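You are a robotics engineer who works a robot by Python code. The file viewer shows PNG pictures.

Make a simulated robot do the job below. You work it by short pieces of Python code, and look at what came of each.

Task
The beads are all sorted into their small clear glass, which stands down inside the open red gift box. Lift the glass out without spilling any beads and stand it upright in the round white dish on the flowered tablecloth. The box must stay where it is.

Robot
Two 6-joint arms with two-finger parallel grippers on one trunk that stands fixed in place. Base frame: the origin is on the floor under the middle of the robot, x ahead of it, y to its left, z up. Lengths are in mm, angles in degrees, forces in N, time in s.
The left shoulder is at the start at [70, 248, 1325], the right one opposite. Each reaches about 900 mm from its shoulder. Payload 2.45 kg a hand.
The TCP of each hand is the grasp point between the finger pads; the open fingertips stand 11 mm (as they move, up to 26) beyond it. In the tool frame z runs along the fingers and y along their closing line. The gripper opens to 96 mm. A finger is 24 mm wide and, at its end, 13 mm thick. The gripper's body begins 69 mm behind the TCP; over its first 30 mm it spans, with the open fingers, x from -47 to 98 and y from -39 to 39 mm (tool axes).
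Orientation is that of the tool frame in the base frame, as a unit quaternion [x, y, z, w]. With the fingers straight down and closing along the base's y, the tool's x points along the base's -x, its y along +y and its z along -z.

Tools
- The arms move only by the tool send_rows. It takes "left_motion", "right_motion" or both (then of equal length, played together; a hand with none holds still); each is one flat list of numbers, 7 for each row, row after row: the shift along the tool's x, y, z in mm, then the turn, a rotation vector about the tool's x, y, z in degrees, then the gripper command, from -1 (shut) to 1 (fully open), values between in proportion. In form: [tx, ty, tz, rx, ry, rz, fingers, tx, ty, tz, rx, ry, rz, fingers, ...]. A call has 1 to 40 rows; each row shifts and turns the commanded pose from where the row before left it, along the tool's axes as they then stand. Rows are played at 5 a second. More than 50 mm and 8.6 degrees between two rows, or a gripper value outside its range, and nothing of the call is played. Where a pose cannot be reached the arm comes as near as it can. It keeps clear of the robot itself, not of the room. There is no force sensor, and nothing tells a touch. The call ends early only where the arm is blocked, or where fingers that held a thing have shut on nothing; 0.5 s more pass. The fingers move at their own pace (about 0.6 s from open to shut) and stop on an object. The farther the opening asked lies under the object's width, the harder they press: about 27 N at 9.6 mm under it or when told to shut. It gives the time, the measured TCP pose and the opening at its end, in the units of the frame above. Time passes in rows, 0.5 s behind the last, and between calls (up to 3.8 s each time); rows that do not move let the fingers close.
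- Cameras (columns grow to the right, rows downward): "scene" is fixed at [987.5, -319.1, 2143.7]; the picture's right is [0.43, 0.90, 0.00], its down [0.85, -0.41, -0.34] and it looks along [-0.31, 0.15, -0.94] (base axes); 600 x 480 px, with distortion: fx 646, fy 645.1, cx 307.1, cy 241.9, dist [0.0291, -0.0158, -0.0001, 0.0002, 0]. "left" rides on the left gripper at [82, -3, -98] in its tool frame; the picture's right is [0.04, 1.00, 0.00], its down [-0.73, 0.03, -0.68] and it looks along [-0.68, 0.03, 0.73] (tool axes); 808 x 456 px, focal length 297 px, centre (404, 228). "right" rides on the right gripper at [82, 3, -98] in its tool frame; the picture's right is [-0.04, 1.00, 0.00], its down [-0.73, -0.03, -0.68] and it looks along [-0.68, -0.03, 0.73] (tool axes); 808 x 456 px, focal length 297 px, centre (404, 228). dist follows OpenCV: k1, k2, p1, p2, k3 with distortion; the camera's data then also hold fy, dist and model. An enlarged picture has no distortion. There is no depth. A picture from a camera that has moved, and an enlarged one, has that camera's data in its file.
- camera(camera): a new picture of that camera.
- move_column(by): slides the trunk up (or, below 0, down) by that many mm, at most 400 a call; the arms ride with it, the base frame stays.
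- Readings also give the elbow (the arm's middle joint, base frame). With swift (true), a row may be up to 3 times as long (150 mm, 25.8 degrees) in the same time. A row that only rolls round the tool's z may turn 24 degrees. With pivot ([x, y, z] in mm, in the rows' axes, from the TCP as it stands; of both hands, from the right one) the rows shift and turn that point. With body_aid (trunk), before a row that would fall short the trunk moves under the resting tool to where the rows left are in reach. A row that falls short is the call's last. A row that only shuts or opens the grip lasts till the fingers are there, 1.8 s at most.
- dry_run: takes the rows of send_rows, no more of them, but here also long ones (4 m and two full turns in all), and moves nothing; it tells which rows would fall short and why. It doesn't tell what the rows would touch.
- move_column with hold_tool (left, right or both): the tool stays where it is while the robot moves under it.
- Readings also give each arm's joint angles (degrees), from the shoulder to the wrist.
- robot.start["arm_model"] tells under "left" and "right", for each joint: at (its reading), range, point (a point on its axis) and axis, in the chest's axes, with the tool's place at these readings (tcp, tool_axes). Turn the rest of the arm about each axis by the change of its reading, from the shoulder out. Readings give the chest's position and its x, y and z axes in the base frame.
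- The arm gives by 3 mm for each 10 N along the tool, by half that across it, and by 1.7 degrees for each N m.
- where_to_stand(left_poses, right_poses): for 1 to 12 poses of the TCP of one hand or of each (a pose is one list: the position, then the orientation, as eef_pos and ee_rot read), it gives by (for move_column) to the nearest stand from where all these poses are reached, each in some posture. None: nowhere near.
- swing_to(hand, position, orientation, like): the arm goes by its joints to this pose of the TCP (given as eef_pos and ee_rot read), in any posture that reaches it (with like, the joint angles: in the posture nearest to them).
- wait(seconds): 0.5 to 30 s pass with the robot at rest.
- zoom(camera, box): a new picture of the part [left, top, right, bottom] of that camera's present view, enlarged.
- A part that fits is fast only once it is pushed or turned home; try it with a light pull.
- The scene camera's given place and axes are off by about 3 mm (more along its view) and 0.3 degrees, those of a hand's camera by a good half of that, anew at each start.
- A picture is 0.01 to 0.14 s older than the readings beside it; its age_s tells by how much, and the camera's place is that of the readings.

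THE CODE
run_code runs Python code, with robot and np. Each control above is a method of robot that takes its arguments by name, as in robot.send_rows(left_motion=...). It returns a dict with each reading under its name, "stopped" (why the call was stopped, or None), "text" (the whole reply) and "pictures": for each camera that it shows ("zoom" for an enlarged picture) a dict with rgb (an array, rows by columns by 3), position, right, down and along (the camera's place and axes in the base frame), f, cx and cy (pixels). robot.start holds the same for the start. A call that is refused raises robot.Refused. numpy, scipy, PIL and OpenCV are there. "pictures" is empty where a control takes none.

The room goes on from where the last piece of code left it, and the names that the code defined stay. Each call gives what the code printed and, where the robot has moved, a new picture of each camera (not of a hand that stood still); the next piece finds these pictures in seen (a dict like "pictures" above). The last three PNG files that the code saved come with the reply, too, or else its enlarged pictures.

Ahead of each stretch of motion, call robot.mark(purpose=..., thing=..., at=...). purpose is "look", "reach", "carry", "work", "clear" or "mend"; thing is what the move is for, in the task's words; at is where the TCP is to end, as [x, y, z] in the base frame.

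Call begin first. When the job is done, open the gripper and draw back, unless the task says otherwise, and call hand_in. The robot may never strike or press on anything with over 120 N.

Request:
begin()

```text
The code runs in /workdir/runs/start0.
clock: 0.0
left_eef_pos: [680.6, 247.0, 1100.7]
left_ee_rot: [0.0, 1.0, 0.001, 0.0]
left_grip_width: 96.0
left_joint angles: [119.0, 0.1, 0.0, 67.8, 0.0, -51.0, -0.1]
left_elbow: [414.0, 247.4, 1481.2]
right_eef_pos: [309.6, -413.0, 1001.3]
right_ee_rot: [0.001, 1.0, 0.0, 0.0]
right_grip_width: 95.5
right_joint angles: [149.3, 82.3, 0.0, 138.2, -109.8, -64.7, 54.9]
right_elbow: [122.1, -620.9, 1349.9]
trunk travel left (down, up): [-809.0, 31.0]
chest position: [5.2, -1.4, 1325.4]
chest axes: [[1.0, 0.0, -0.0035], [0.0, 1.0, 0.0014], [0.0035, -0.0014, 1.0]]
at 0 s; pictures: scene, right, left
```

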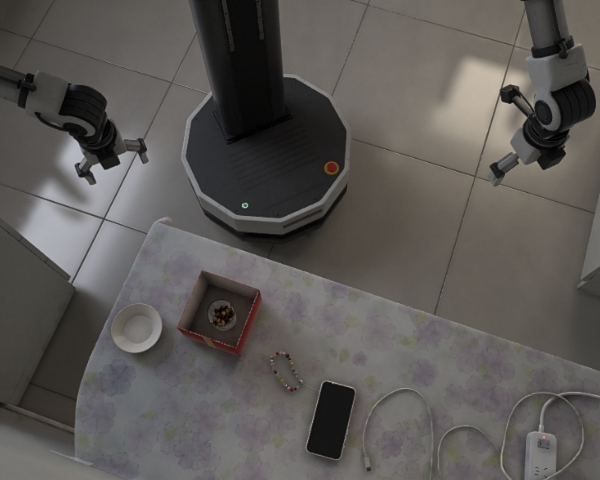

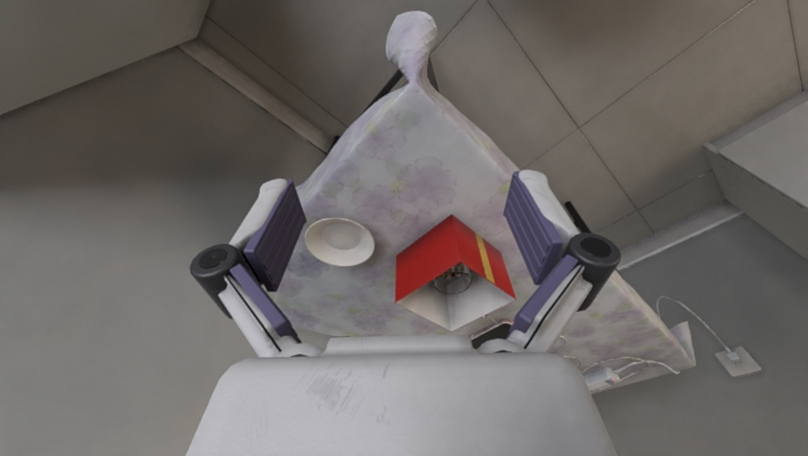

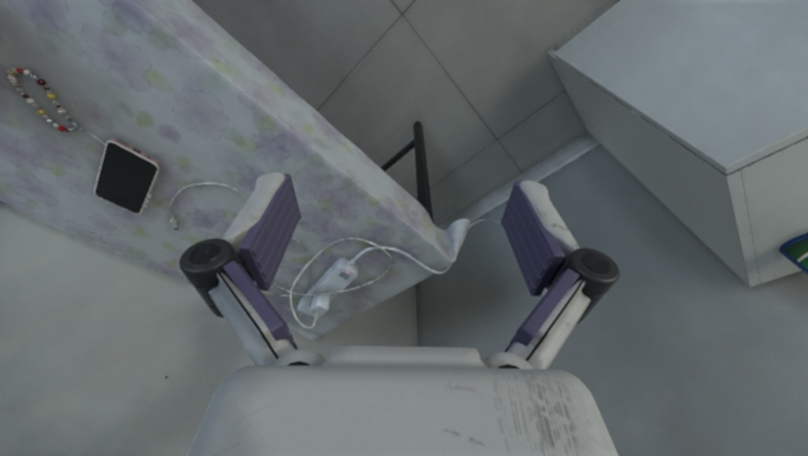

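```python
import json
from PIL import Image
S=robot.start
print([k for k in S])
for c,p in S['pictures'].items():
    print(c,{k:(v if k!='rgb' else v.shape) for k,v in p.items()})
print(json.dumps(S['arm_model'],default=lambda o:np.array(o).tolist()))
z1=robot.zoom(camera='scene',box=[165,255,285,365])
z2=robot.zoom(camera='right',box=[380,200,530,345])
z3=robot.zoom(camera='scene',box=[95,290,185,370])
for i,z in enumerate([z1,z2,z3]):
    p=z['pictures']['zoom']
    print({k:(v if k!='rgb' else v.shape) for k,v in p.items()})
    Image.fromarray(p['rgb']).save(f'z{i}.png')
```

```text
['stopped', 'text', 'clock', 'left_eef_pos', 'left_ee_rot', 'left_grip_width', 'left_joint angles', 'left_elbow', 'right_eef_pos', 'right_ee_rot', 'right_grip_width', 'right_joint angles', 'right_elbow', 'trunk travel left (down, up)', 'chest position', 'chest axes', 'pictures', 'arm_model']
scene {'position': array([ 987.5, -319.1, 2143.7]), 'right': array([0.4317, 0.902 , 0.    ]), 'down': array([ 0.8476, -0.4056, -0.3422]), 'along': array([-0.3086,  0.1477, -0.9396]), 'f': 646.0, 'cx': 307.1, 'cy': 241.9, 'fy': 645.1, 'dist': array([ 0.0291, -0.0158, -0.0001,  0.0002,  0.    ]), 'model': 'radial', 'age_s': 0.06, 'rgb': (480, 600, 3)}
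right {'position': array([ 228.2, -409. , 1099.2]), 'right': array([ 4.100e-02,  9.991e-01, -4.000e-04]), 'down': array([ 0.7344, -0.0299,  0.678 ]), 'along': array([ 0.6774, -0.0282, -0.7351]), 'f': 296.7, 'cx': 404.0, 'cy': 228.0, 'age_s': 0.048, 'rgb': (456, 808, 3)}
left {'position': array([ 598.2,  244.5, 1198.3]), 'right': array([-0.0396,  0.9992,  0.0016]), 'down': array([0.735 , 0.028 , 0.6775]), 'along': array([ 0.6769,  0.0281, -0.7355]), 'f': 296.7, 'cx': 404.0, 'cy': 228.0, 'age_s': 0.047, 'rgb': (456, 808, 3)}
{"left": {"at": [119.04, 0.06, 0.0, 67.83, 0.01, -51.05, -0.07], "range": [[-66.0, 170.0], [-23.0, 147.0], [0.0, 0.0], [2.0, 144.0], [-164.0, 164.0], [-115.0, 115.0], [-172.0, 172.0]], "point": [[65.4, 177.8, 0.2], [65.4, 250.1, 0.1], [163.7, 250.3, 55.2], [408.4, 250.7, 156.7], [505.6, 250.7, 118.8], [671.0, 250.6, -13.2], [671.3, 250.5, -68.2]], "axis": [[0.0, -1.0, 0.0014], [-0.4885, 0.0012, 0.8726], [0.0, 0.0, 0.0], [-0.001, 1.0, -0.0019], [-0.7816, 0.0005, 0.6238], [0.0011, -1.0, 0.0021], [-0.0063, 0.0021, 1.0]], "slides": [false, false, false, false, false, false, false], "tcp": [672.3, 250.2, -219.8], "tool_axes": [[-1.0, 0.0002, -0.0063], [0.0002, 1.0, -0.0021], [0.0063, -0.0021, -1.0]]}, "right": {"at": [149.31, 82.28, 0.0, 138.23, -109.81, -64.71, 54.93], "range": [[-66.0, 170.0], [-23.0, 147.0], [0.0, 0.0], [2.0, 144.0], [-164.0, 164.0], [-115.0, 115.0], [-172.0, 172.0]], "point": [[65.4, -174.1, 0.7], [65.4, -246.4, 0.8], [73.0, -358.1, 14.0], [117.7, -618.7, 29.1], [191.1, -565.7, -22.5], [301.8, -409.4, -112.5], [302.2, -409.5, -167.5]], "axis": [[0.0, -1.0, 0.0014], [0.8618, -0.0007, -0.5073], [0.0, 0.0, 0.0], [0.5027, 0.1356, 0.8538], [0.5233, 0.7384, -0.4254], [0.8177, -0.5756, 0.0068], [0.0067, -0.0022, -1.0]], "slides": [false, false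, false, false, false, false, false], "tcp": [303.2, -409.8, -319.1], "tool_axes": [[-1.0, 0.0012, -0.0067], [0.0012, 1.0, -0.0022], [0.0067, -0.0022, -1.0]]}}
{'position': array([ 987.5, -319.1, 2143.7]), 'right': array([0.4317, 0.902 , 0.    ]), 'down': array([ 0.8476, -0.4056, -0.3422]), 'along': array([-0.3086,  0.1477, -0.9396]), 'f': 2810.4, 'cx': 656.6, 'cy': -57.2, 'age_s': 0.06, 'rgb': (479, 600, 3)}
{'position': array([ 228.2, -409. , 1099.2]), 'right': array([ 4.100e-02,  9.991e-01, -4.000e-04]), 'down': array([ 0.7344, -0.0299,  0.678 ]), 'along': array([ 0.6774, -0.0282, -0.7351]), 'f': 933.0, 'cx': 243.6, 'cy': 88.1, 'age_s': 0.048, 'rgb': (456, 808, 3)}
{'position': array([ 987.5, -319.1, 2143.7]), 'right': array([0.4317, 0.902 , 0.    ]), 'down': array([ 0.8476, -0.4056, -0.3422]), 'along': array([-0.3086,  0.1477, -0.9396]), 'f': 3863.6, 'cx': 1296.8, 'cy': -287.3, 'age_s': 0.06, 'rgb': (479, 600, 3)}
at 0 s; pictures: z0.png, z1.png, z2.png
```

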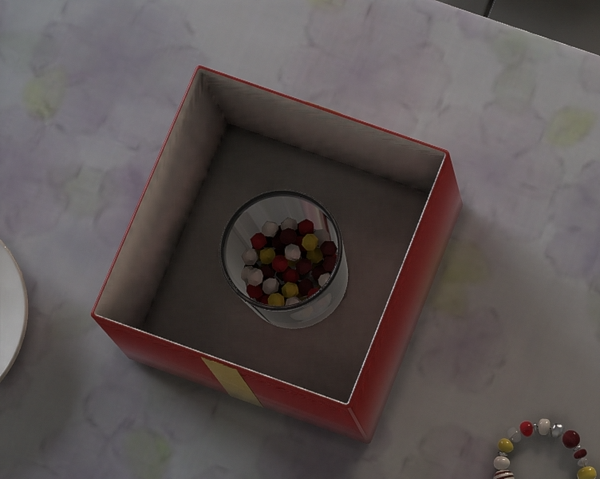

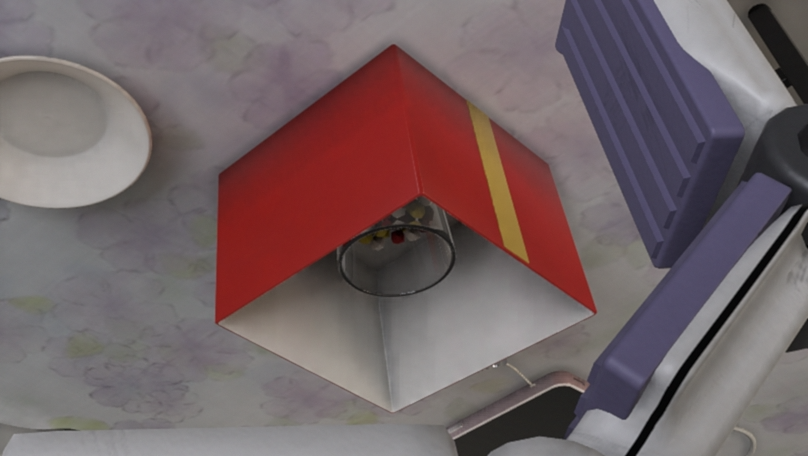

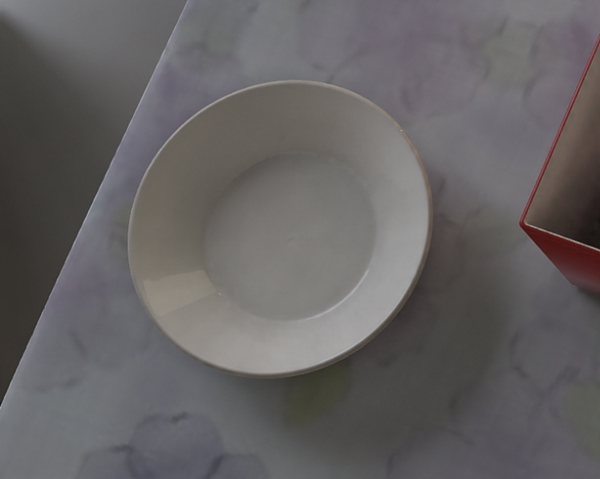

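```python
P0=z1['pictures']['zoom'];P1=z2['pictures']['zoom'];P2=z3['pictures']['zoom']
def ray(p,u,v):
    d=np.array(p['along'])+np.array(p['right'])*(u-p['cx'])/p['f']+np.array(p['down'])*(v-p['cy'])/p.get('fy',p['f'])
    return np.array(p['position'],float),d/np.linalg.norm(d)
def tri(*rs):
    A=np.zeros((3,3));b=np.zeros(3)
    for o,d in rs:
        M=np.eye(3)-np.outer(d,d);A+=M;b+=M@o
    x=np.linalg.solve(A,b)
    return x,[round(float(np.linalg.norm(np.cross(x-o,d))),1) for o,d in rs]
def onz(p,u,v,z):
    o,d=ray(p,u,v);return o+d*(z-o[2])/d[2]
def proj(p,X):
    X=np.array(X,float)-p['position'];z=X@p['along']
    return np.stack([p['cx']+p['f']*(X@p['right'])/z,p['cy']+p.get('fy',p['f'])*(X@p['down'])/z],-1)
np.set_printoptions(precision=1,suppress=True)
for n,a,b in [('A',(199,66),(420,194)),('B',(448,150),(596,314)),('C',(352,405),(393,412)),('D',(92,315),(216,323)),('Bb',(462,202),(548,163)),('Db',(132,360),(219,175)),('glass',(282,250),(397,260))]:
    print(n,*tri(ray(P0,*a),ray(P1,*b)))
za=robot.zoom(camera='scene',box=[200,295,245,335])['pictures']['zoom']
zb=robot.zoom(camera='right',box=[420,255,490,300])['pictures']['zoom']
zc=robot.zoom(camera='right',box=[295,208,390,275])['pictures']['zoom']
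for i,p in enumerate([za,zb,zc]):
    Image.fromarray(np.clip(p['rgb']*1.6,0,255).astype('uint8')).save(f'z{i}.png')
```

```text
A [ 523.5 -345.3  846. ] [3.2, 3.2]
B [ 614.4 -253.8  845.7] [3.3, 3.3]
C [ 706.1 -344.1  844.6] [3.1, 3.1]
D [ 614.4 -436.2  845.9] [2.1, 2.1]
Bb [ 614.4 -253.4  748.1] [3.2, 3.2]
Db [ 616.5 -436.   748.6] [2.9, 2.9]
glass [ 614.8 -344.7  811. ] [2.6, 2.6]
at 0 s; pictures: z0.png, z1.png, z2.png
```

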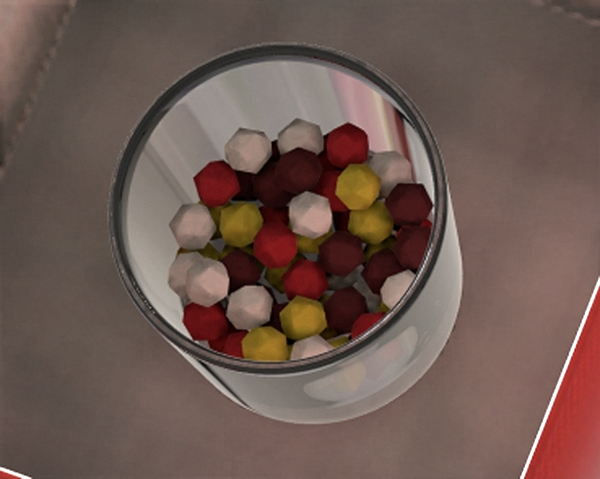

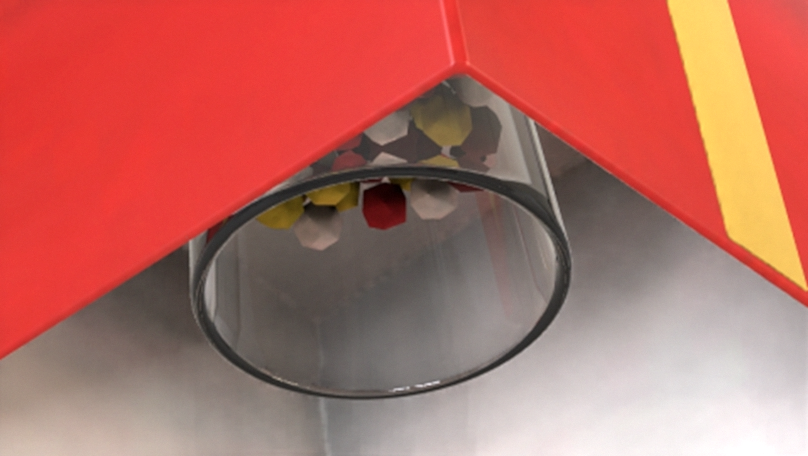

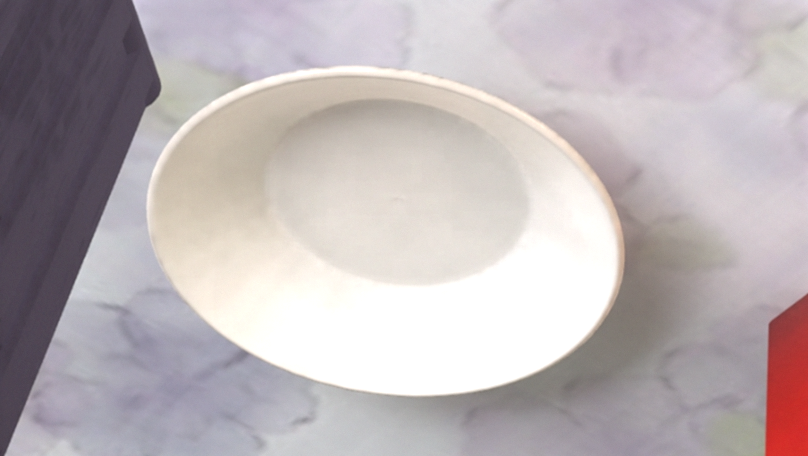

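```python
from scipy.optimize import least_squares
def fitc(obs,x0):
    def res(x):
        r=[]
        for p,pts in obs:
            for u,v in pts:
                q=onz(p,u,v,x[2]); r.append(np.hypot(q[0]-x[0],q[1]-x[1])-x[3])
        return r
    s=least_squares(res,x0);return s.x,np.array(s.fun)
def fitz(p,pts,z):
    Q=np.array([onz(p,u,v,z) for u,v in pts])
    s=least_squares(lambda x:np.hypot(Q[:,0]-x[0],Q[:,1]-x[1])-x[2],[*Q[:,:2].mean(0),30]);return s.x,s.fun
ga=[(290,42),(109,220),(449,200),(270,375),(160,93),(400,89),(400,320),(155,328)]
gb=[(190,293),(572,262),(385,166),(380,400),(250,372),(500,364),(500,187),(260,201)]
print('glass rim',*fitc([(za,ga),(zb,gb)],[614,-344,811,28]))
print(fitz(za,ga,811),fitz(zb,gb,811))
print('glass bottom',fitz(za,[(463,275),(310,424),(400,393),(445,340),(250,410)],751))
da=[(295,80),(128,245),(433,205),(270,377),(180,128),(395,120),(385,328),(170,340)]
dc=[(147,210),(624,255),(350,66),(430,396),(220,98),(540,119),(240,350),(560,358)]
print('dish rim',*fitc([(P2,da),(zc,dc)],[600,-520,770,50]))
fa=[(300,153),(204,245),(376,225),(290,320),(230,298),(350,293),(240,176)]
fc=[(266,185),(530,205),(385,99),(420,285),(320,257),(490,265),(480,128),(300,122)]
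print('dish floor',*fitc([(P2,fa),(zc,fc)],[600,-520,750,30]))
for z in (770,775,780): print(z,fitz(P2,da,z)[0],fitz(zc,dc,z)[0])
for z in (748,752,756): print(z,fitz(P2,fa,z)[0],fitz(zc,fc,z)[0])
```

```text
glass rim [ 614.8 -344.9  812.5   29.9] [ 1.6 -2.3  2.3 -1.2 -0.2  2.3  0.9 -2.4  2.7 -3.   0.1  0.7  1.4 -2.1
 -2.4  1.7]
(array([ 614. , -342.4,   30. ]), array([ 0.1, -0.2,  0.1,  0. ,  0.2, -0.3,  0.1, -0.1])) (array([ 617.1, -347.4,   29.9]), array([ 0. ,  0. ,  0.3,  0.7, -0.6, -0.2, -0.4,  0.1]))
glass bottom (array([ 612.4, -342.5,   27. ]), array([ 0.1,  0.2, -0. , -0.1, -0.1]))
dish rim [ 557.2 -520.5  774.6   54.3] [ 0.6 -1.7  2.4 -0.7 -1.4  2.1  1.3 -1.7  2.  -2.4 -0.2 -0.5  0.8 -1.
  2.6 -2.3]
dish floor [ 557.3 -520.9  758.6   30.6] [ 1.2 -1.2  2.3 -0.4 -2.3  1.6 -0.9  2.2 -1.7 -0.   0.1  1.1 -1.6 -1.2
  1. ]
770 [ 556.2 -519.    54.6] [ 561.7 -524.5   55. ]
775 [ 557.8 -518.3   54.4] [ 556.7 -522.7   54.2]
780 [ 559.4 -517.5   54.2] [ 551.6 -521.    53.3]
748 [ 554.2 -520.1   31.1] [ 567.3 -526.3   31.5]
752 [ 555.4 -519.6   31. ] [ 563.5 -524.9   31.2]
756 [ 556.7 -519.    30.9] [ 559.6 -523.6   30.8]
at 0 s; pictures: none, as the robot has not moved
```

```python
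from scipy.spatial.transform import Rotation as Rot
def g(w): return float(np.clip(w/48-1,-1,1))
def rows_from(pos,quat,pts,grips,qt=None):
    R=Rot.from_quat(quat);p=np.array(pos,float);out=[];n=len(pts)
    dr=np.zeros(3) if qt is None else (R.inv()*Rot.from_quat(qt)).as_rotvec()/n
    for q,w in zip(pts,grips):
        out+=list(R.inv().apply(np.array(q)-p))+list(np.degrees(dr))+[g(w)]
        p=np.array(q,float);R=R*Rot.from_rotvec(dr)
    return [float(x) for x in out]
def ease(n):
    t=np.arange(1,n+1)/n;return (1-np.cos(np.pi*t))/2
def bez(ctrl,n):
    from math import comb
    C=np.array(ctrl,float);k=len(C)-1;t=np.linspace(0,1,400)
    Q=sum(comb(k,i)*(t**i*(1-t)**(k-i))[:,None]*C[i] for i in range(k+1))
    s=np.r_[0,np.cumsum(np.linalg.norm(np.diff(Q,axis=0),axis=1))]
    return np.stack([np.interp(ease(n)*s[-1],s,Q[:,j]) for j in range(3)],1)
DOWN=[0,1,0,0]
print(robot.where_to_stand(right_poses=[[615,-345,890]+DOWN,[615,-345,798]+DOWN,[615,-345,930]+DOWN,[557,-521,930]+DOWN,[557,-521,800]+DOWN])['text'])
p0=S['right_eef_pos'];n=13
pts=bez([p0,[560,-357,990],[615,-345,890]],n)
rows=rows_from(p0,S['right_ee_rot'],pts,[96]*3+[92,88,84]+[80]*7,DOWN)
d=robot.dry_run(right_motion=rows);print(d['text'])
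```

```text
by: -200.0
every row is in reach
at 0 s; pictures: scene
```

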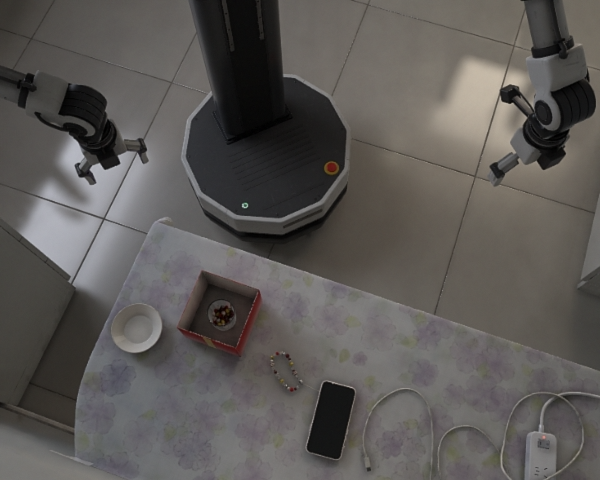

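```python
allp=list(pts)+[[615,-345,845],[615,-345,797],[615,-345,845],[615,-345,890],[615,-345,925],[600,-390,925],[585,-435,925],[570,-480,925],[557,-521,910],[557,-521,870],[557,-521,830],[557,-521,797]]
d=robot.dry_run(right_motion=rows_from(p0,S['right_ee_rot'],allp,[80]*len(allp)));print(d['text'])
for q in [[615,-345,890],[615,-345,798],[615,-345,930],[557,-521,930],[557,-521,800]]:
    print(q,robot.where_to_stand(right_poses=[q+DOWN])['text'])
M=S['arm_model']['right']
def fk(q):
    R=np.eye(3);t=np.zeros(3)
    for i in range(7):
        a=np.array(M['axis'][i]);
        if not a.any():continue
        Ri=Rot.from_rotvec(a/np.linalg.norm(a)*np.radians(q[i]-M['at'][i])).as_matrix();c=np.array(M['point'][i])
        t=t+R@(c-Ri@c);R=R@Ri
    CA=np.array(S['chest axes']).T
    return CA@(R@M['tcp']+t)+S['chest position'],CA@R@np.array(M['tool_axes']).T
q=np.array(M['at'])
for P in allp:
    def res(x):
        p,R=fk(x);return np.r_[p-P,200*(Rot.from_matrix(R).inv()*Rot.from_quat(DOWN)).as_rotvec(),x[2]]
    s=least_squares(res,q);q=s.x;print(np.array(P),q,round(s.cost,2))
```

```text
every row is in reach
[615, -345, 890] by: -200.0
[615, -345, 798] by: -300.0
[615, -345, 930] by: -200.0
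[557, -521, 930] by: -200.0
[557, -521, 800] by: -300.0
[ 314.5 -411.9 1001.1] [ 144.3   74.2   -0.   136.7 -109.2  -55.9   57.7] 0.0
[ 328.8 -408.7 1000.3] [ 139.6   64.4    0.   134.8 -108.1  -46.2   61.7] 0.0
[ 351.8 -403.6  998.7] [ 135.2   54.1   -0.   131.6 -105.3  -36.5   64.5] 0.0
[ 382.  -396.8  995.7] [131.3  44.3  -0.  127.  -99.2 -27.9  64.1] 0.0
[ 417.6 -388.9  990.9] [127.7  35.7   0.  121.1 -87.3 -20.9  57.5] 0.0
[ 456.3 -380.2  983.6] [124.   28.5   0.  114.  -67.2 -16.8  42. ] 0.0
[ 495.5 -371.5  973.1] [120.   22.8  -0.  105.9 -43.3 -16.4  22.2] 0.0
[ 532.4 -363.3  959.2] [115.6  18.4   0.   97.4 -25.2 -18.7   7.3] 0.0
[ 564.2 -356.2  942.1] [110.9  15.3   0.   89.  -14.6 -21.9  -0.7] 0.0
[ 588.5 -350.8  923.5] [106.4  13.1  -0.   81.3  -8.8 -24.9  -4.7] 0.0
[ 604.2 -347.4  906.4] [102.6  11.9  -0.   75.3  -5.7 -27.2  -6.6] 0.0
[ 612.5 -345.5  894.3] [100.1  11.2  -0.   71.6  -4.1 -28.4  -7.4] 0.0
[ 615. -345.  890.] [ 99.2  11.   -0.   70.3  -3.6 -28.8  -7.7] 0.0
[ 615 -345  845] [ 92.3  10.4   0.   63.7  -0.9 -28.6  -9.6] 0.0
[ 615 -345  797] [ 84.2   9.6   0.   54.4   1.9 -29.9 -11.2] 0.0
[ 615 -345  845] [ 92.3  10.4   0.   63.7  -0.9 -28.6  -9.6] 0.0
[ 615 -345  890] [ 99.2  11.   -0.   70.3  -3.6 -28.8  -7.7] 0.0
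[ 615 -345  925] [104.3  11.5   0.   74.4  -5.7 -29.8  -6.2] 0.0
[ 600 -390  925] [105.1  17.2  -0.   75.8  -9.1 -29.   -8.6] 0.0
[ 585 -435  925] [105.6  22.9   0.   76.  -12.5 -29.  -11.2] 0.0
[ 570 -480  925] [105.9  28.5  -0.   75.  -15.2 -29.9 -14.3] 0.0
[ 557 -521  910] [103.3  32.7  -0.   71.2 -14.1 -30.8 -19.9] 0.0
[ 557 -521  870] [ 96.5  31.   -0.   66.   -6.7 -29.8 -25. ] 0.0
[ 557 -521  830] [ 89.3  29.2  -0.   59.4   0.7 -30.  -29.8] 0.0
[ 557 -521  797] [ 82.8  27.6  -0.   52.5   6.4 -31.3 -32.9] 0.0
at 0 s; pictures: scene
```

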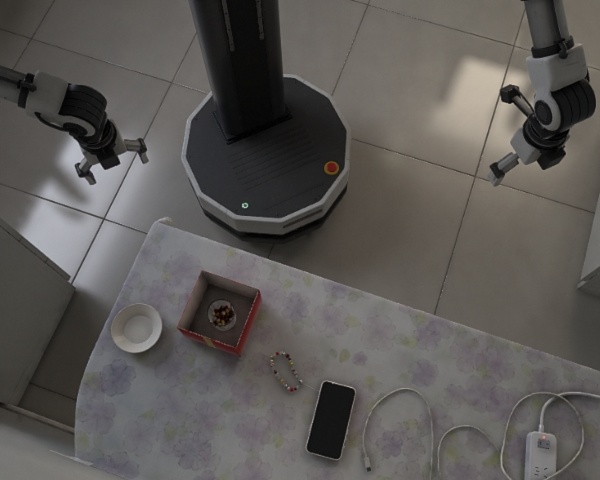

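```python
robot.mark(purpose='reach',thing='small clear glass of beads',at=[615,-345,890])
r=robot.send_rows(right_motion=rows);print(r['text'])
zd=robot.zoom(camera='right',box=[284,110,524,290])['pictures']['zoom']
Image.fromarray(np.clip(zd['rgb']*1.4,0,255).astype('uint8')).save('z0.png')
```

```text
clock: 3.8
left_eef_pos: [680.4, 247.4, 1100.8]
left_ee_rot: [0.0, 1.0, 0.001, -0.001]
left_grip_width: 96.0
left_joint angles: [119.5, 0.0, 0.0, 68.5, 0.0, -50.8, 0.0]
left_elbow: [412.3, 250.1, 1484.3]
right_eef_pos: [613.2, -344.3, 891.6]
right_ee_rot: [0.002, 1.0, 0.0, -0.001]
right_grip_width: 79.6
right_joint angles: [100.7, 11.2, 0.0, 72.9, -4.4, -27.5, -6.8]
right_elbow: [437.3, -320.1, 1361.6]
right joints allow a turn about the tool's z of: [180.0, -160.0]
trunk travel left (down, up): [-809.0, 31.0]
chest position: [6.4, -0.3, 1324.4]
chest axes: [[1.0, 0.0, -0.005], [0.0, 1.0, 0.0004], [0.005, -0.0004, 1.0]]
at 4 s; pictures: scene, right, z0.png
```

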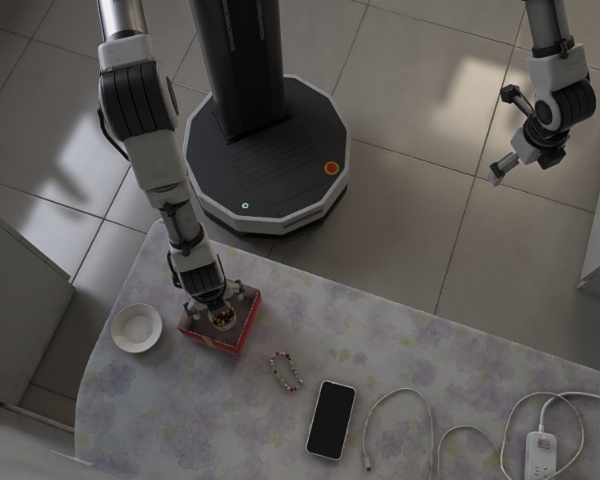

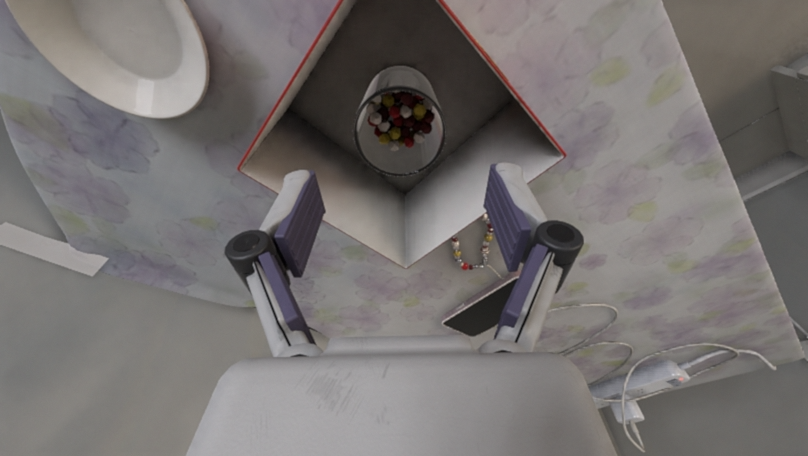

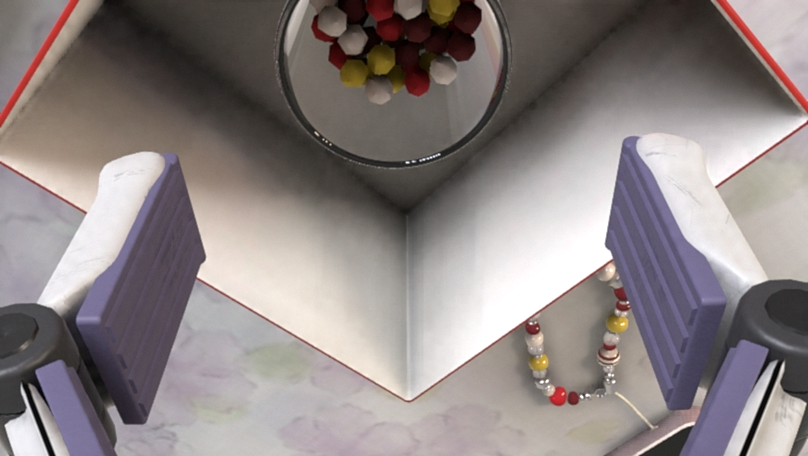

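```python
H=seen['right']
ze=robot.zoom(camera='right',box=[330,55,470,190])['pictures']['zoom']
zf=robot.zoom(camera='right',box=[0,0,240,135])['pictures']['zoom']
for i,p in enumerate([ze,zf]):Image.fromarray(np.clip(p['rgb']*1.4,0,255).astype('uint8')).save(f'z{i}.png')
for n,a,b,c in [('B',(448,150),(596,314),(566,155)),('C',(352,405),(393,412),(406,268)),('D',(92,315),(216,323),(237,170))]:
    print(n,*tri(ray(P1,*b),ray(H,*c)),*tri(ray(P0,*a),ray(P1,*b),ray(H,*c)))
# finger geometry in the tool frame
Rt=Rot.from_quat(r['right_ee_rot']);pt=np.array(r['right_eef_pos'])
def tool_on(p,u,v,ax,val):
    o,d=ray(p,u,v);o=Rt.inv().apply(o-pt);d=Rt.inv().apply(d);return o+d*(val-o[ax])/d[ax]
for uv,y in [((177,155),-39.8),((205,258),-39.8),((100,322),-39.8),((146,420),-39.8),((623,139),39.8),((606,243),39.8),((702,302),39.8),((670,408),39.8)]:
    print(uv,tool_on(zd,*uv,1,y))
print('knuckles',tool_on(H,225,250,0,15),tool_on(H,584,238,0,15))
```

```text
B [ 615.4 -257.6  844.8] [0.8, 0.8] [ 615.  -255.1  844.6] [4.8, 1.9, 3.1]
C [ 703.8 -347.9  846.4] [0.5, 0.5] [ 706.  -345.5  844.9] [4.6, 1.7, 2.9]
D [ 615.8 -438.7  845.5] [0.4, 0.4] [ 614.5 -436.6  846.9] [2.7, 1.8, 1.4]
(177, 155) [ 13.8 -39.8  13.8]
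(205, 258) [ -8.5 -39.8  13.1]
(100, 322) [ 15.6 -39.8 -28.7]
(146, 420) [ -5.3 -39.8 -28.1]
(623, 139) [ 6.1 39.8 26.5]
(606, 243) [-17.8  39.8  25.3]
(702, 302) [  9.5  39.8 -21.8]
(670, 408) [-12.9  39.8 -22.2]
knuckles [ 15.  -57.5 -33.1] [ 15.   54.6 -32.3]
at 4 s; pictures: z0.png, z1.png
```

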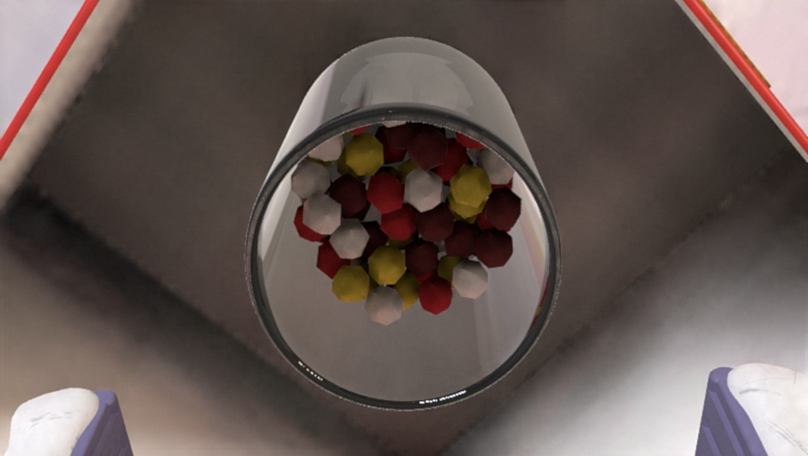

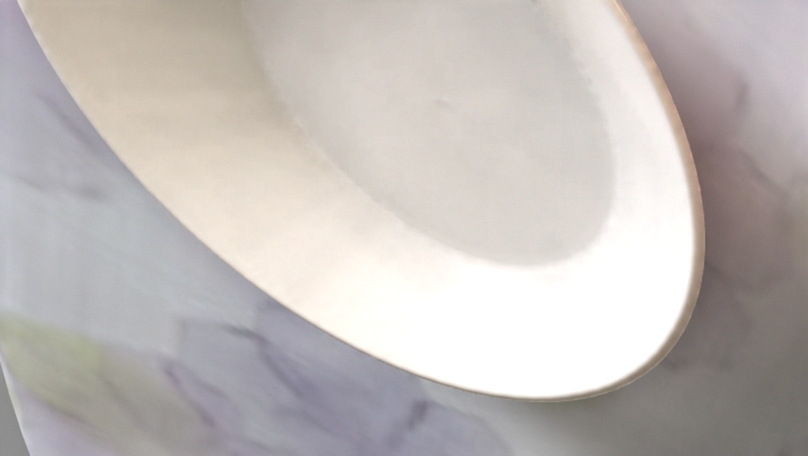

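```python
ge=[(246,256),(562,254),(402,103),(405,411),(290,366),(520,362),(290,152),(515,150)]
print('glass hand only',*fitc([(ze,ge),(zb,gb)],[614,-344,811,28]))
print('glass all',*fitc([(ze,ge),(zb,gb),(za,ga)],[614,-344,811,28]))
for z in (748,751,754):print(z,fitz(ze,[(402,37),(350,50),(455,51),(320,76),(485,76)],z)[0], onz(ze,402,37,z))
df=[(18,0),(100,138),(250,281),(400,368),(550,402),(660,362),(705,240),(680,115),(622,0)]
ff=[(240,10),(300,125),(400,218),(520,266),(590,240),(614,175),(590,70),(545,0)]
print('dish rim hand',*fitc([(zf,df),(zc,dc)],[557,-520,770,50]))
print('dish rim all',fitc([(zf,df),(zc,dc),(P2,da)],[557,-520,770,50])[0])
print('dish floor hand',*fitc([(zf,ff),(zc,fc)],[557,-520,755,30]))
print('dish floor all',fitc([(zf,ff),(zc,fc),(P2,fa)],[557,-520,755,30])[0])
print('dish centre',tri(ray(zf,441,103),ray(zc,398,200)))
print('box floor far corner',[onz(zd,408,212,z) for z in (748,751,754)])
print(H['position'],pt+Rt.apply([82,3,-98]))
```

```text
glass hand only [ 616.3 -348.1  811.7   29.8] [-0.  -0.8  0.4  0.4  0.8 -0.5 -0.  -0.4 -0.5  0.6  0.5  0.6 -1.   0.2
 -0.  -0.1]
glass all [ 615.1 -346.1  812.6   29.8] [ 1.6 -2.9 -0.6  1.1  2.5 -1.5  0.5 -2.4  1.5 -1.6  0.5  0.3  0.3 -1.5
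 -1.2  1.3  2.7 -3.2  3.5 -1.8 -0.1  3.6  1.3 -3.6]
748 [ 617.5 -349.4   25.4] [ 592.2 -348.3  748. ]
751 [ 616.4 -349.3   25. ] [ 591.4 -348.2  751. ]
754 [ 615.3 -349.2   24.7] [ 590.7 -348.1  754. ]
dish rim hand [ 559.6 -523.7  772.2   54.7] [-0.5  0.7  0.1 -0.2  0.1  0.  -0.1  0.1  0.2 -0.3  0.  -0.2 -0.3 -0.5
  0.7  0.8 -0.7]
dish rim all [ 557.6 -520.8  775.    54.4]
dish floor hand [ 559.1 -523.4  756.5   31.1] [ 0.4  0.3  0.2  0.8 -0.1 -0.4  0.6  0.9  0.  -0.2 -0.4 -0.1 -0.5 -0.7
 -0.3 -0.5]
dish floor all [ 557.6 -521.1  758.8   30.9]
dish centre (array([ 561.1, -524.2,  756.1]), [0.2, 0.2])
box floor far corner [array([ 707.8, -348.4,  748. ]), array([ 705.6, -348.4,  751. ]), array([ 703.4, -348.3,  754. ])]
[ 531.8 -342.2  988.9] [ 531.4 -341.   989.8]
at 4 s; pictures: none, as the robot has not moved
```

```python
G=np.array([615.3,-346,798.])
robot.mark(purpose='reach',thing='small clear glass of beads',at=G.tolist())
p=np.array(r['right_eef_pos'])
pts=bez([p,[G[0],G[1],870],[G[0],G[1],840],G],8)
r=robot.send_rows(right_motion=rows_from(p,r['right_ee_rot'],pts,[80]*8));print(r['text'])
```

```text
clock: 5.6
left_eef_pos: [680.4, 247.5, 1100.9]
left_ee_rot: [0.0, 1.0, 0.001, -0.001]
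left_grip_width: 96.0
left_joint angles: [119.5, 0.0, 0.0, 68.6, 0.0, -50.7, 0.0]
left_elbow: [411.3, 245.3, 1481.7]
right_eef_pos: [616.4, -345.2, 798.7]
right_ee_rot: [0.003, 1.0, 0.0, -0.001]
right_grip_width: 79.6
right_joint angles: [85.7, 9.8, 0.0, 56.7, 1.5, -29.0, -10.9]
right_elbow: [435.7, -312.2, 1262.8]
right joints allow a turn about the tool's z of: [180.0, -160.0]
trunk travel left (down, up): [-809.0, 31.0]
chest position: [6.4, -0.2, 1324.4]
chest axes: [[1.0, 0.0, -0.0051], [0.0, 1.0, 0.0004], [0.0051, -0.0004, 1.0]]
at 6 s; pictures: scene, right
```

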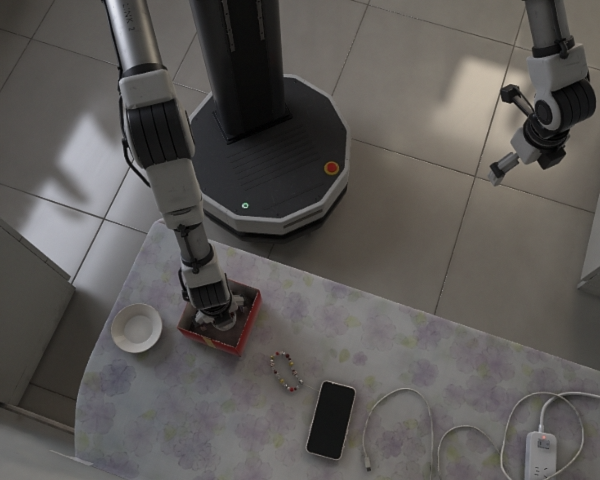

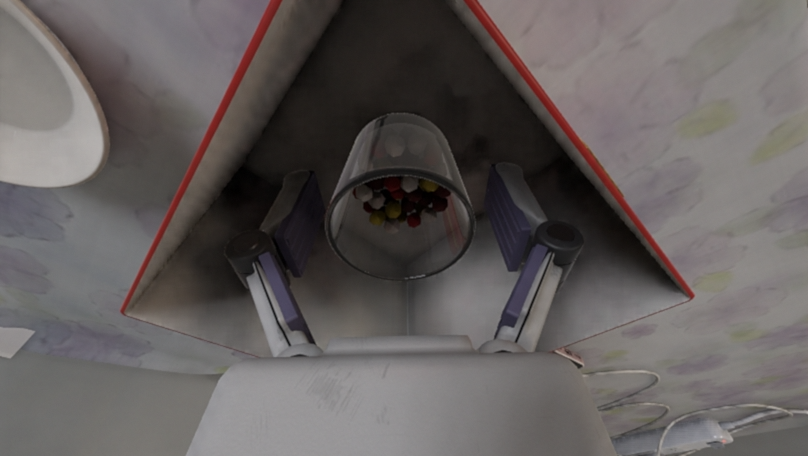

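```python
H2=seen['right']
c=fitz(H2,[(325,222),(475,218),(399,167),(402,281),(348,263),(455,262),(348,183),(450,181)],812)[0];print(c)
assert np.hypot(c[0]-r['right_eef_pos'][0],c[1]+1.7-r['right_eef_pos'][1])<3.5
robot.mark(purpose='reach',thing='small clear glass of beads',at=G.tolist())
r=robot.send_rows(right_motion=[0,0,0,0,0,0,g(50)]);print(r['text'])
```

```text
[ 613.5 -347.7   29.4]
clock: 6.7
left_eef_pos: [680.4, 247.4, 1100.8]
left_ee_rot: [0.0, 1.0, 0.001, -0.001]
left_grip_width: 96.0
left_joint angles: [119.5, 0.0, 0.0, 68.5, 0.0, -50.8, 0.0]
left_elbow: [413.0, 247.7, 1483.2]
right_eef_pos: [615.9, -346.8, 799.6]
right_ee_rot: [-0.003, 1.0, -0.002, 0.001]
right_grip_width: 57.9
right_joint angles: [86.0, 9.8, 0.0, 57.4, 1.2, -28.2, -11.1]
right_elbow: [437.3, -311.4, 1268.0]
right joints allow a turn about the tool's z of: [180.0, -160.0]
trunk travel left (down, up): [-809.0, 31.0]
chest position: [6.2, -0.3, 1324.4]
chest axes: [[1.0, 0.0, -0.0049], [0.0, 1.0, 0.0004], [0.0049, -0.0004, 1.0]]
at 7 s; pictures: scene, right
```

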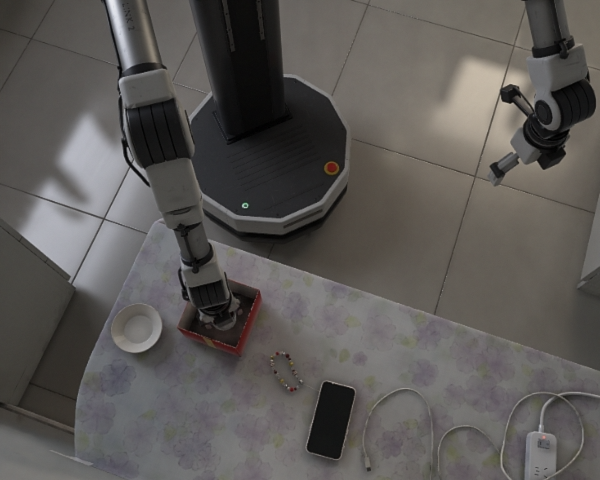

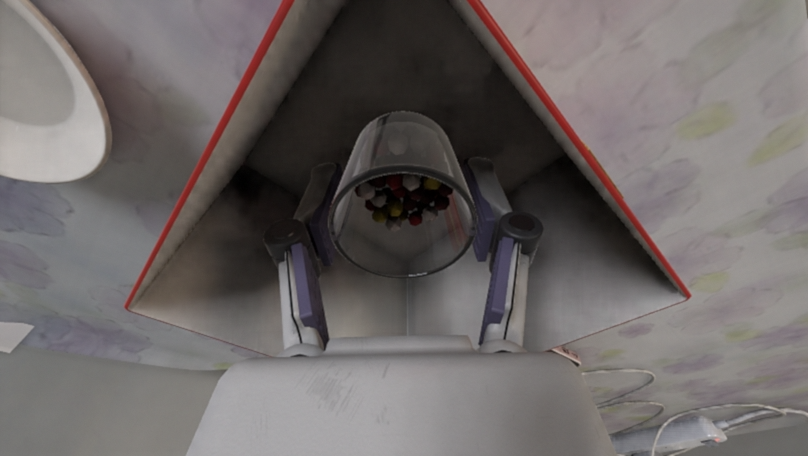

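```python
Hg=seen['right'];pg=np.array(r['right_eef_pos']);qg=r['right_ee_rot']
D=np.array([559,-521.7,835.])
def dense(ctrl):
    from math import comb
    C=np.array(ctrl,float);k=len(C)-1;t=np.linspace(0,1,100)
    return sum(comb(k,i)*(t**i*(1-t)**(k-i))[:,None]*C[i] for i in range(k+1))
def chain(segs,n):
    Q=np.vstack([dense(s) for s in segs]);s=np.r_[0,np.cumsum(np.linalg.norm(np.diff(Q,axis=0),axis=1))]
    return np.stack([np.interp(ease(n)*s[-1],s,Q[:,j]) for j in range(3)],1)
at=lambda f,z:np.r_[pg[:2]+(D[:2]-pg[:2])*f,z]
pts=chain([[pg,at(0,890)],[at(0,890),at(0,928),at(.25,928)],[at(.25,928),at(.6,928)],[at(.6,928),at(1,928),at(1,865)],[at(1,865),D]],24)
rows=rows_from(pg,DOWN,pts,[50]*24)
print(robot.dry_run(right_motion=rows)['text'])
robot.mark(purpose='carry',thing='small clear glass of beads',at=D.tolist())
r=robot.send_rows(right_motion=rows);print(r['text'])
zg=robot.zoom(camera='right',box=[264,60,544,290])['pictures']['zoom']
zh=robot.zoom(camera='scene',box=[90,255,280,380])['pictures']['zoom']
for i,p in enumerate([zg,zh]):Image.fromarray(np.clip(p['rgb']*1.3,0,255).astype('uint8')).save(f'z{i}.png')
```

```text
every row is in reach
clock: 12.7
left_eef_pos: [680.4, 246.8, 1101.0]
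left_ee_rot: [0.0, 1.0, 0.001, -0.001]
left_grip_width: 96.0
left_joint angles: [119.4, 0.0, 0.0, 68.5, 0.0, -50.8, 0.0]
left_elbow: [414.2, 250.4, 1481.0]
right_eef_pos: [558.5, -520.9, 834.6]
right_ee_rot: [-0.003, 1.0, 0.002, 0.0]
right_grip_width: 57.9
right_joint angles: [91.4, 29.7, 0.0, 62.0, -1.1, -29.1, -29.0]
right_elbow: [397.1, -435.8, 1301.3]
right joints allow a turn about the tool's z of: [200.0, -140.0]
trunk travel left (down, up): [-809.0, 31.0]
chest position: [6.2, -1.6, 1324.1]
chest axes: [[1.0, 0.0, -0.0049], [0.0, 1.0, 0.0012], [0.0049, -0.0012, 1.0]]
at 13 s; pictures: scene, right, z0.png, z1.png
```

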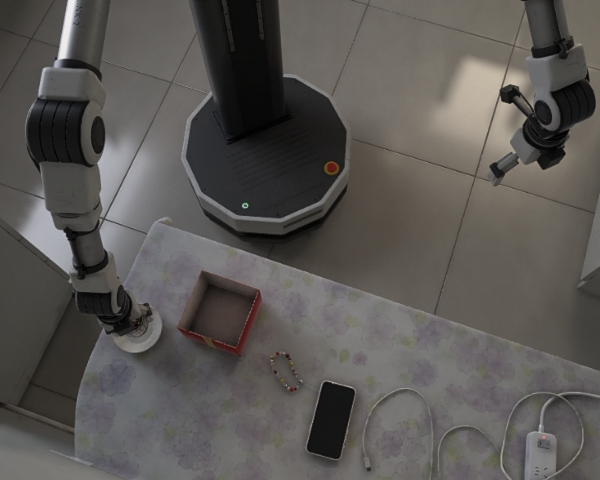

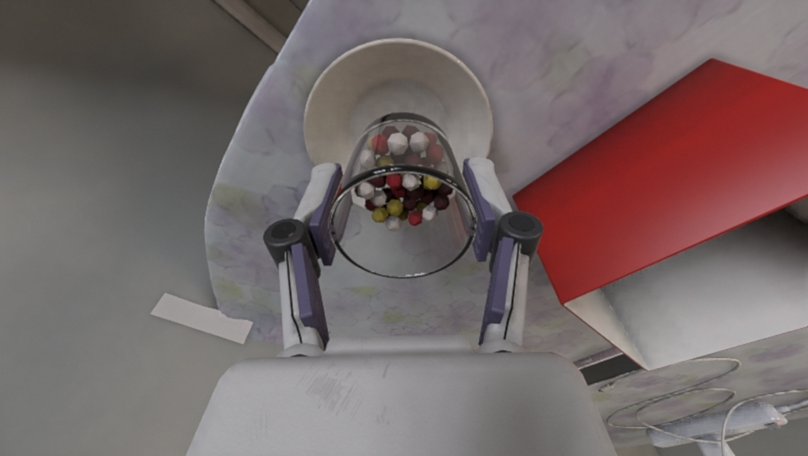

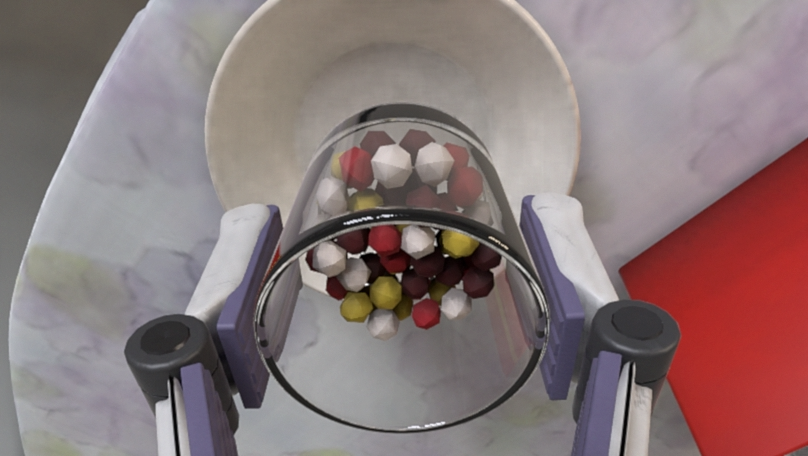

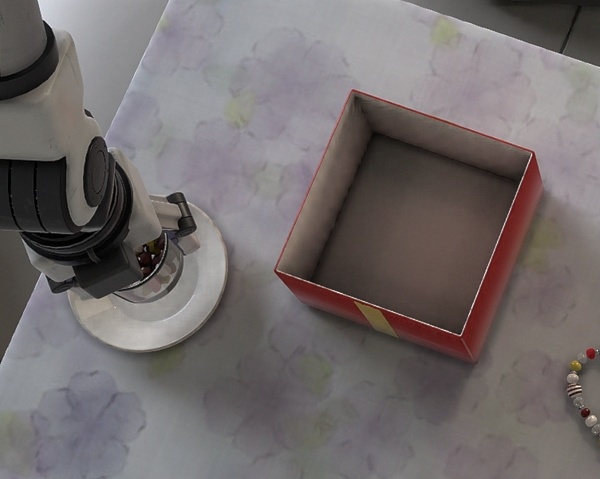

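```python
H3=seen['right']
dr=[(304,125),(494,123),(397,38),(330,65),(463,63),(310,155),(360,45),(435,45)]
print('dish rim',fitz(H3,dr,772.5), fitc([(H3,dr),(zf,df),(zc,dc)],[557,-520,772,54])[0])
fl=[(392,43),(340,56),(445,56),(300,105),(484,105)]
print('dish floor',fitz(zg,fl,756.5),fitc([(zg,fl),(zf,ff),(zc,fc)],[557,-520,756,30])[0])
gr=[(254,325),(550,320),(400,208),(405,433),(300,398),(510,393),(300,243),(500,240)]
print('glass rim',fitz(zg,gr,812+35))
for z in (783,786,789):print('glass base',z,fitz(zg,[(400,103),(355,114),(445,113),(325,140),(478,138)],z)[0],onz(zg,400,103,z))
print('table at A',tri(ray(H3,712,58),ray(P1,393,44)),'D',tri(ray(H3,513,196),ray(P1,219,175)))
# box inner floor from scene: inner corner A at floor
for z in (748,751,754):print(z,onz(zh,372,133,z),onz(zh,354,92,846))
```

```text
dish rim (array([ 560.2, -524.4,   54.2]), array([ 0.2,  0.3, -0.1,  0.1, -0.4, -0.3,  0.2, -0.1])) [ 560.4 -524.3  771.5   54.6]
dish floor (array([ 559.9, -525.1,   30.5]), array([-0.3,  0. ,  0.3,  0. , -0.1])) [ 560.1 -524.2  755.4   30.9]
glass rim (array([ 558.6, -522.2,   29.3]), array([-0. , -0. ,  0.7,  1. , -0.6, -0.6, -0.2, -0.2]))
glass base 783 [ 562.7 -522.3   26.4] [ 536.2 -521.8  783. ]
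glass base 786 [ 561.  -522.2   25.9] [ 535.1 -521.8  786. ]
glass base 789 [ 559.2 -522.2   25.3] [ 533.9 -521.7  789. ]
table at A (array([ 526.7, -347.7,  746.6]), [0.0, 0.0]) D (array([ 618.7, -439. ,  747. ]), [0.1, 0.1])
748 [ 523.8 -343.7  748. ] [ 525.  -341.9  846. ]
751 [ 524.8 -343.6  751. ] [ 525.  -341.9  846. ]
754 [ 525.8 -343.6  754. ] [ 525.  -341.9  846. ]
at 13 s; pictures: none, as the robot has not moved
```

```python
p=np.array(r['right_eef_pos']);T=np.array([p[0]+0.3,p[1]-2,804.3])
robot.mark(purpose='carry',thing='small clear glass of beads',at=T.tolist())
pts=[p+(T-p)*f for f in (.15,.42,.68,.85,.95,1)]
r=robot.send_rows(right_motion=rows_from(p,DOWN,pts,[50]*6));print(r['text'])
zi=robot.zoom(camera='right',box=[264,60,544,290])['pictures']['zoom']
zj=robot.zoom(camera='scene',box=[95,290,185,370])['pictures']['zoom']
for i,p_ in enumerate([zi,zj]):Image.fromarray(np.clip(p_['rgb']*1.3,0,255).astype('uint8')).save(f'z{i}.png')
```

```text
clock: 14.2
left_eef_pos: [680.5, 246.7, 1101.0]
left_ee_rot: [0.0, 1.0, 0.001, -0.001]
left_grip_width: 96.0
left_joint angles: [119.4, 0.0, 0.0, 68.5, 0.0, -50.8, 0.0]
left_elbow: [411.0, 246.3, 1480.9]
right_eef_pos: [560.1, -522.3, 804.3]
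right_ee_rot: [-0.003, 1.0, 0.003, 0.0]
right_grip_width: 57.9
right_joint angles: [85.3, 28.3, 0.0, 55.4, 4.7, -30.4, -32.5]
right_elbow: [396.9, -423.7, 1266.0]
right joints allow a turn about the tool's z of: [200.0, -140.0]
trunk travel left (down, up): [-809.0, 31.0]
chest position: [6.3, -1.7, 1324.1]
chest axes: [[1.0, 0.0, -0.005], [0.0, 1.0, 0.0013], [0.005, -0.0013, 1.0]]
at 14 s; pictures: scene, right, z0.png, z1.png
```

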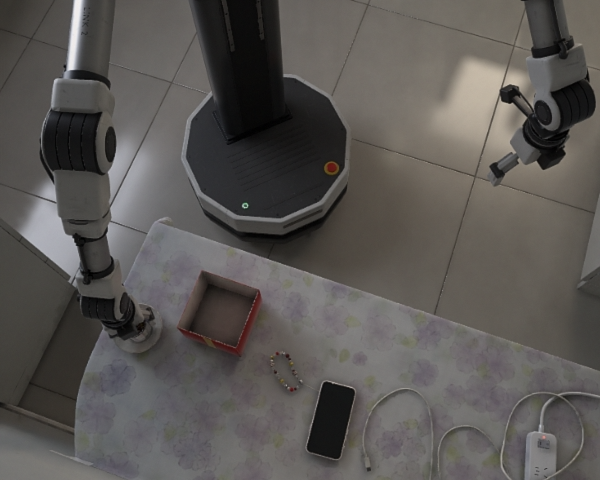

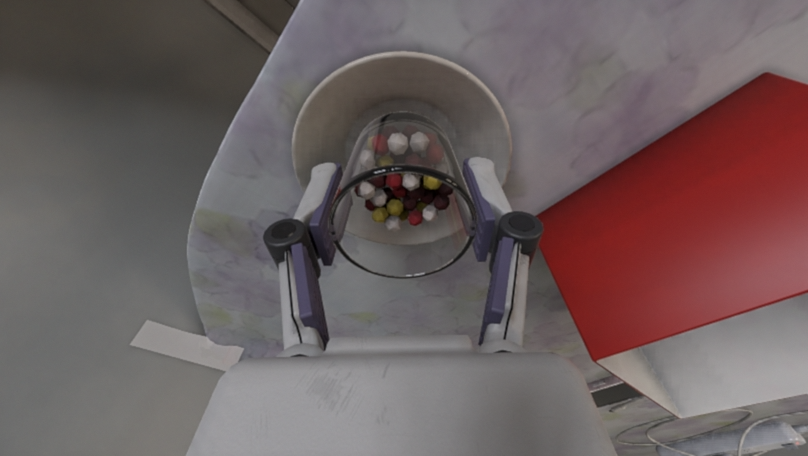

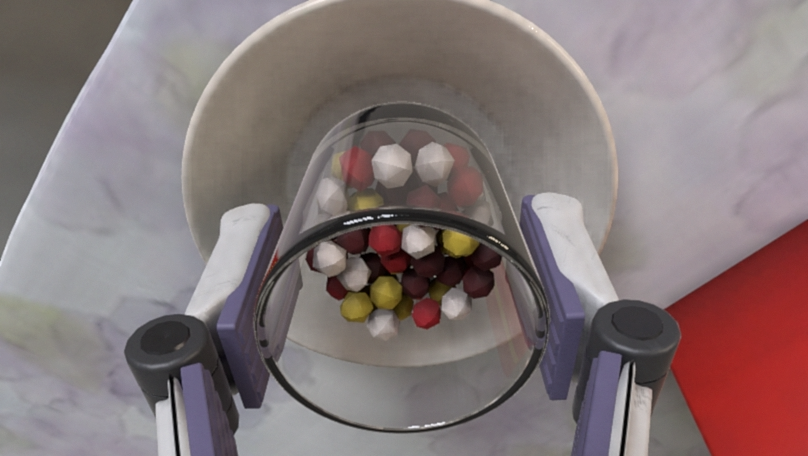

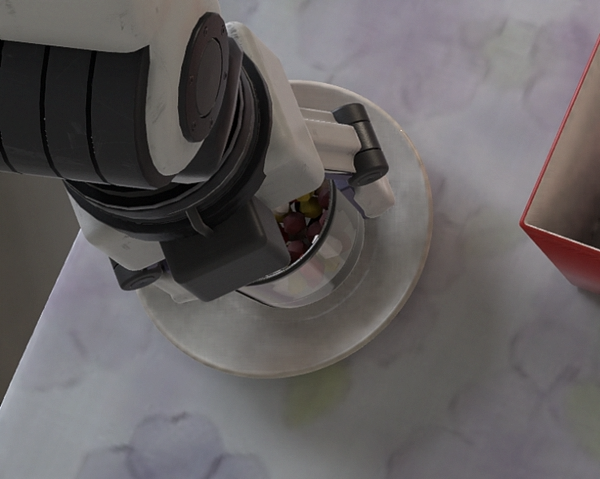

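```python
import cv2
def shift(a,b,box):
    x0,y0,x1,y1=box
    A=cv2.cvtColor(a['rgb'],cv2.COLOR_RGB2GRAY)[y0:y1,x0:x1].astype('float32');B=cv2.cvtColor(b['rgb'],cv2.COLOR_RGB2GRAY)[y0:y1,x0:x1].astype('float32')
    return cv2.phaseCorrelate(A,B,cv2.createHanningWindow(A.shape[::-1],cv2.CV_32F))
print('low beads',shift(zg,zi,(330,125,480,205)),'top beads',shift(zg,zi,(320,230,490,330)),'knuckle',shift(zg,zi,(590,295,680,380)))
H4=seen['right']
dr4=[(292,150),(512,152),(402,51),(330,77),(475,77)]
fl4=[(398,76),(287,175),(513,170),(330,98),(470,100)]
print(fitz(H4,dr4,772)[0],fitc([(zi,fl4),(zg,fl),(zf,ff),(zc,fc)],[557,-520,756,30])[0])
print('scene glass base',[fitz(zj,[(365,228),(355,265),(330,293),(285,309),(255,302)],z)[0] for z in (756,759)],fitz(P2,fa,758.6)[0])
```

```text
low beads ((0.11293725584359038, -0.14675510212873633), 0.8859909766515096) top beads ((0.25309506513497126, -0.36592701323275634), 0.725736188252767) knuckle ((0.04322856604147063, 0.035003242094212794), 0.8615495921947338)
[ 559.1 -523.8   54.3] [ 559.8 -524.1  755.6   31. ]
scene glass base [array([ 555.9, -519.1,   27.1]), array([ 556.9, -518.7,   27. ])] [ 557.5 -518.6   30.8]
at 14 s; pictures: none, as the robot has not moved
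```

```python
p=np.array(r['right_eef_pos']);E=p+[-50,0,150]
robot.mark(purpose='clear',thing='small clear glass of beads',at=E.tolist())
pts=chain([[p,p+[0,0,70]],[p+[0,0,70],p+[0,0,125],E]],9)
rows=[0,0,0,0,0,0,g(61),0,0,0,0,0,0,g(80)]+rows_from(p,DOWN,pts,[80]*4+[88]+[96]*4)
r=robot.send_rows(right_motion=rows);print(r['text'])
zk=robot.zoom(camera='right',box=[304,50,504,210])['pictures']['zoom']
zl=robot.zoom(camera='scene',box=[90,255,280,380])['pictures']['zoom']
zm=robot.zoom(camera='scene',box=[165,255,285,365])['pictures']['zoom']
print('box shift px',shift(P0,zm,(80,50,480,450)))
for i,p_ in enumerate([zk,zl,zm]):Image.fromarray(np.clip(p_['rgb']*1.3,0,255).astype('uint8')).save(f'z{i}.png')
```

```text
clock: 17.2
left_eef_pos: [680.6, 246.8, 1100.7]
left_ee_rot: [0.0, 1.0, 0.001, -0.001]
left_grip_width: 96.0
left_joint angles: [119.3, 0.0, 0.0, 68.3, 0.0, -50.9, 0.0]
left_elbow: [415.1, 247.3, 1478.9]
right_eef_pos: [509.5, -522.6, 952.9]
right_ee_rot: [0.001, 1.0, 0.002, 0.0]
right_grip_width: 96.1
right_joint angles: [117.1, 41.0, 0.0, 88.3, -38.9, -28.1, -2.2]
right_elbow: [338.4, -495.7, 1426.1]
right joints allow a turn about the tool's z of: [170.0, -170.0]
trunk travel left (down, up): [-809.0, 31.0]
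chest position: [5.9, -1.7, 1324.1]
chest axes: [[1.0, 0.0, -0.0047], [0.0, 1.0, 0.0013], [0.0047, -0.0013, 1.0]]
box shift px ((0.17750194062236346, -0.1105625580536298), 0.2252476761817932)
at 17 s; pictures: scene, right, z0.png, z1.png, z2.png
```

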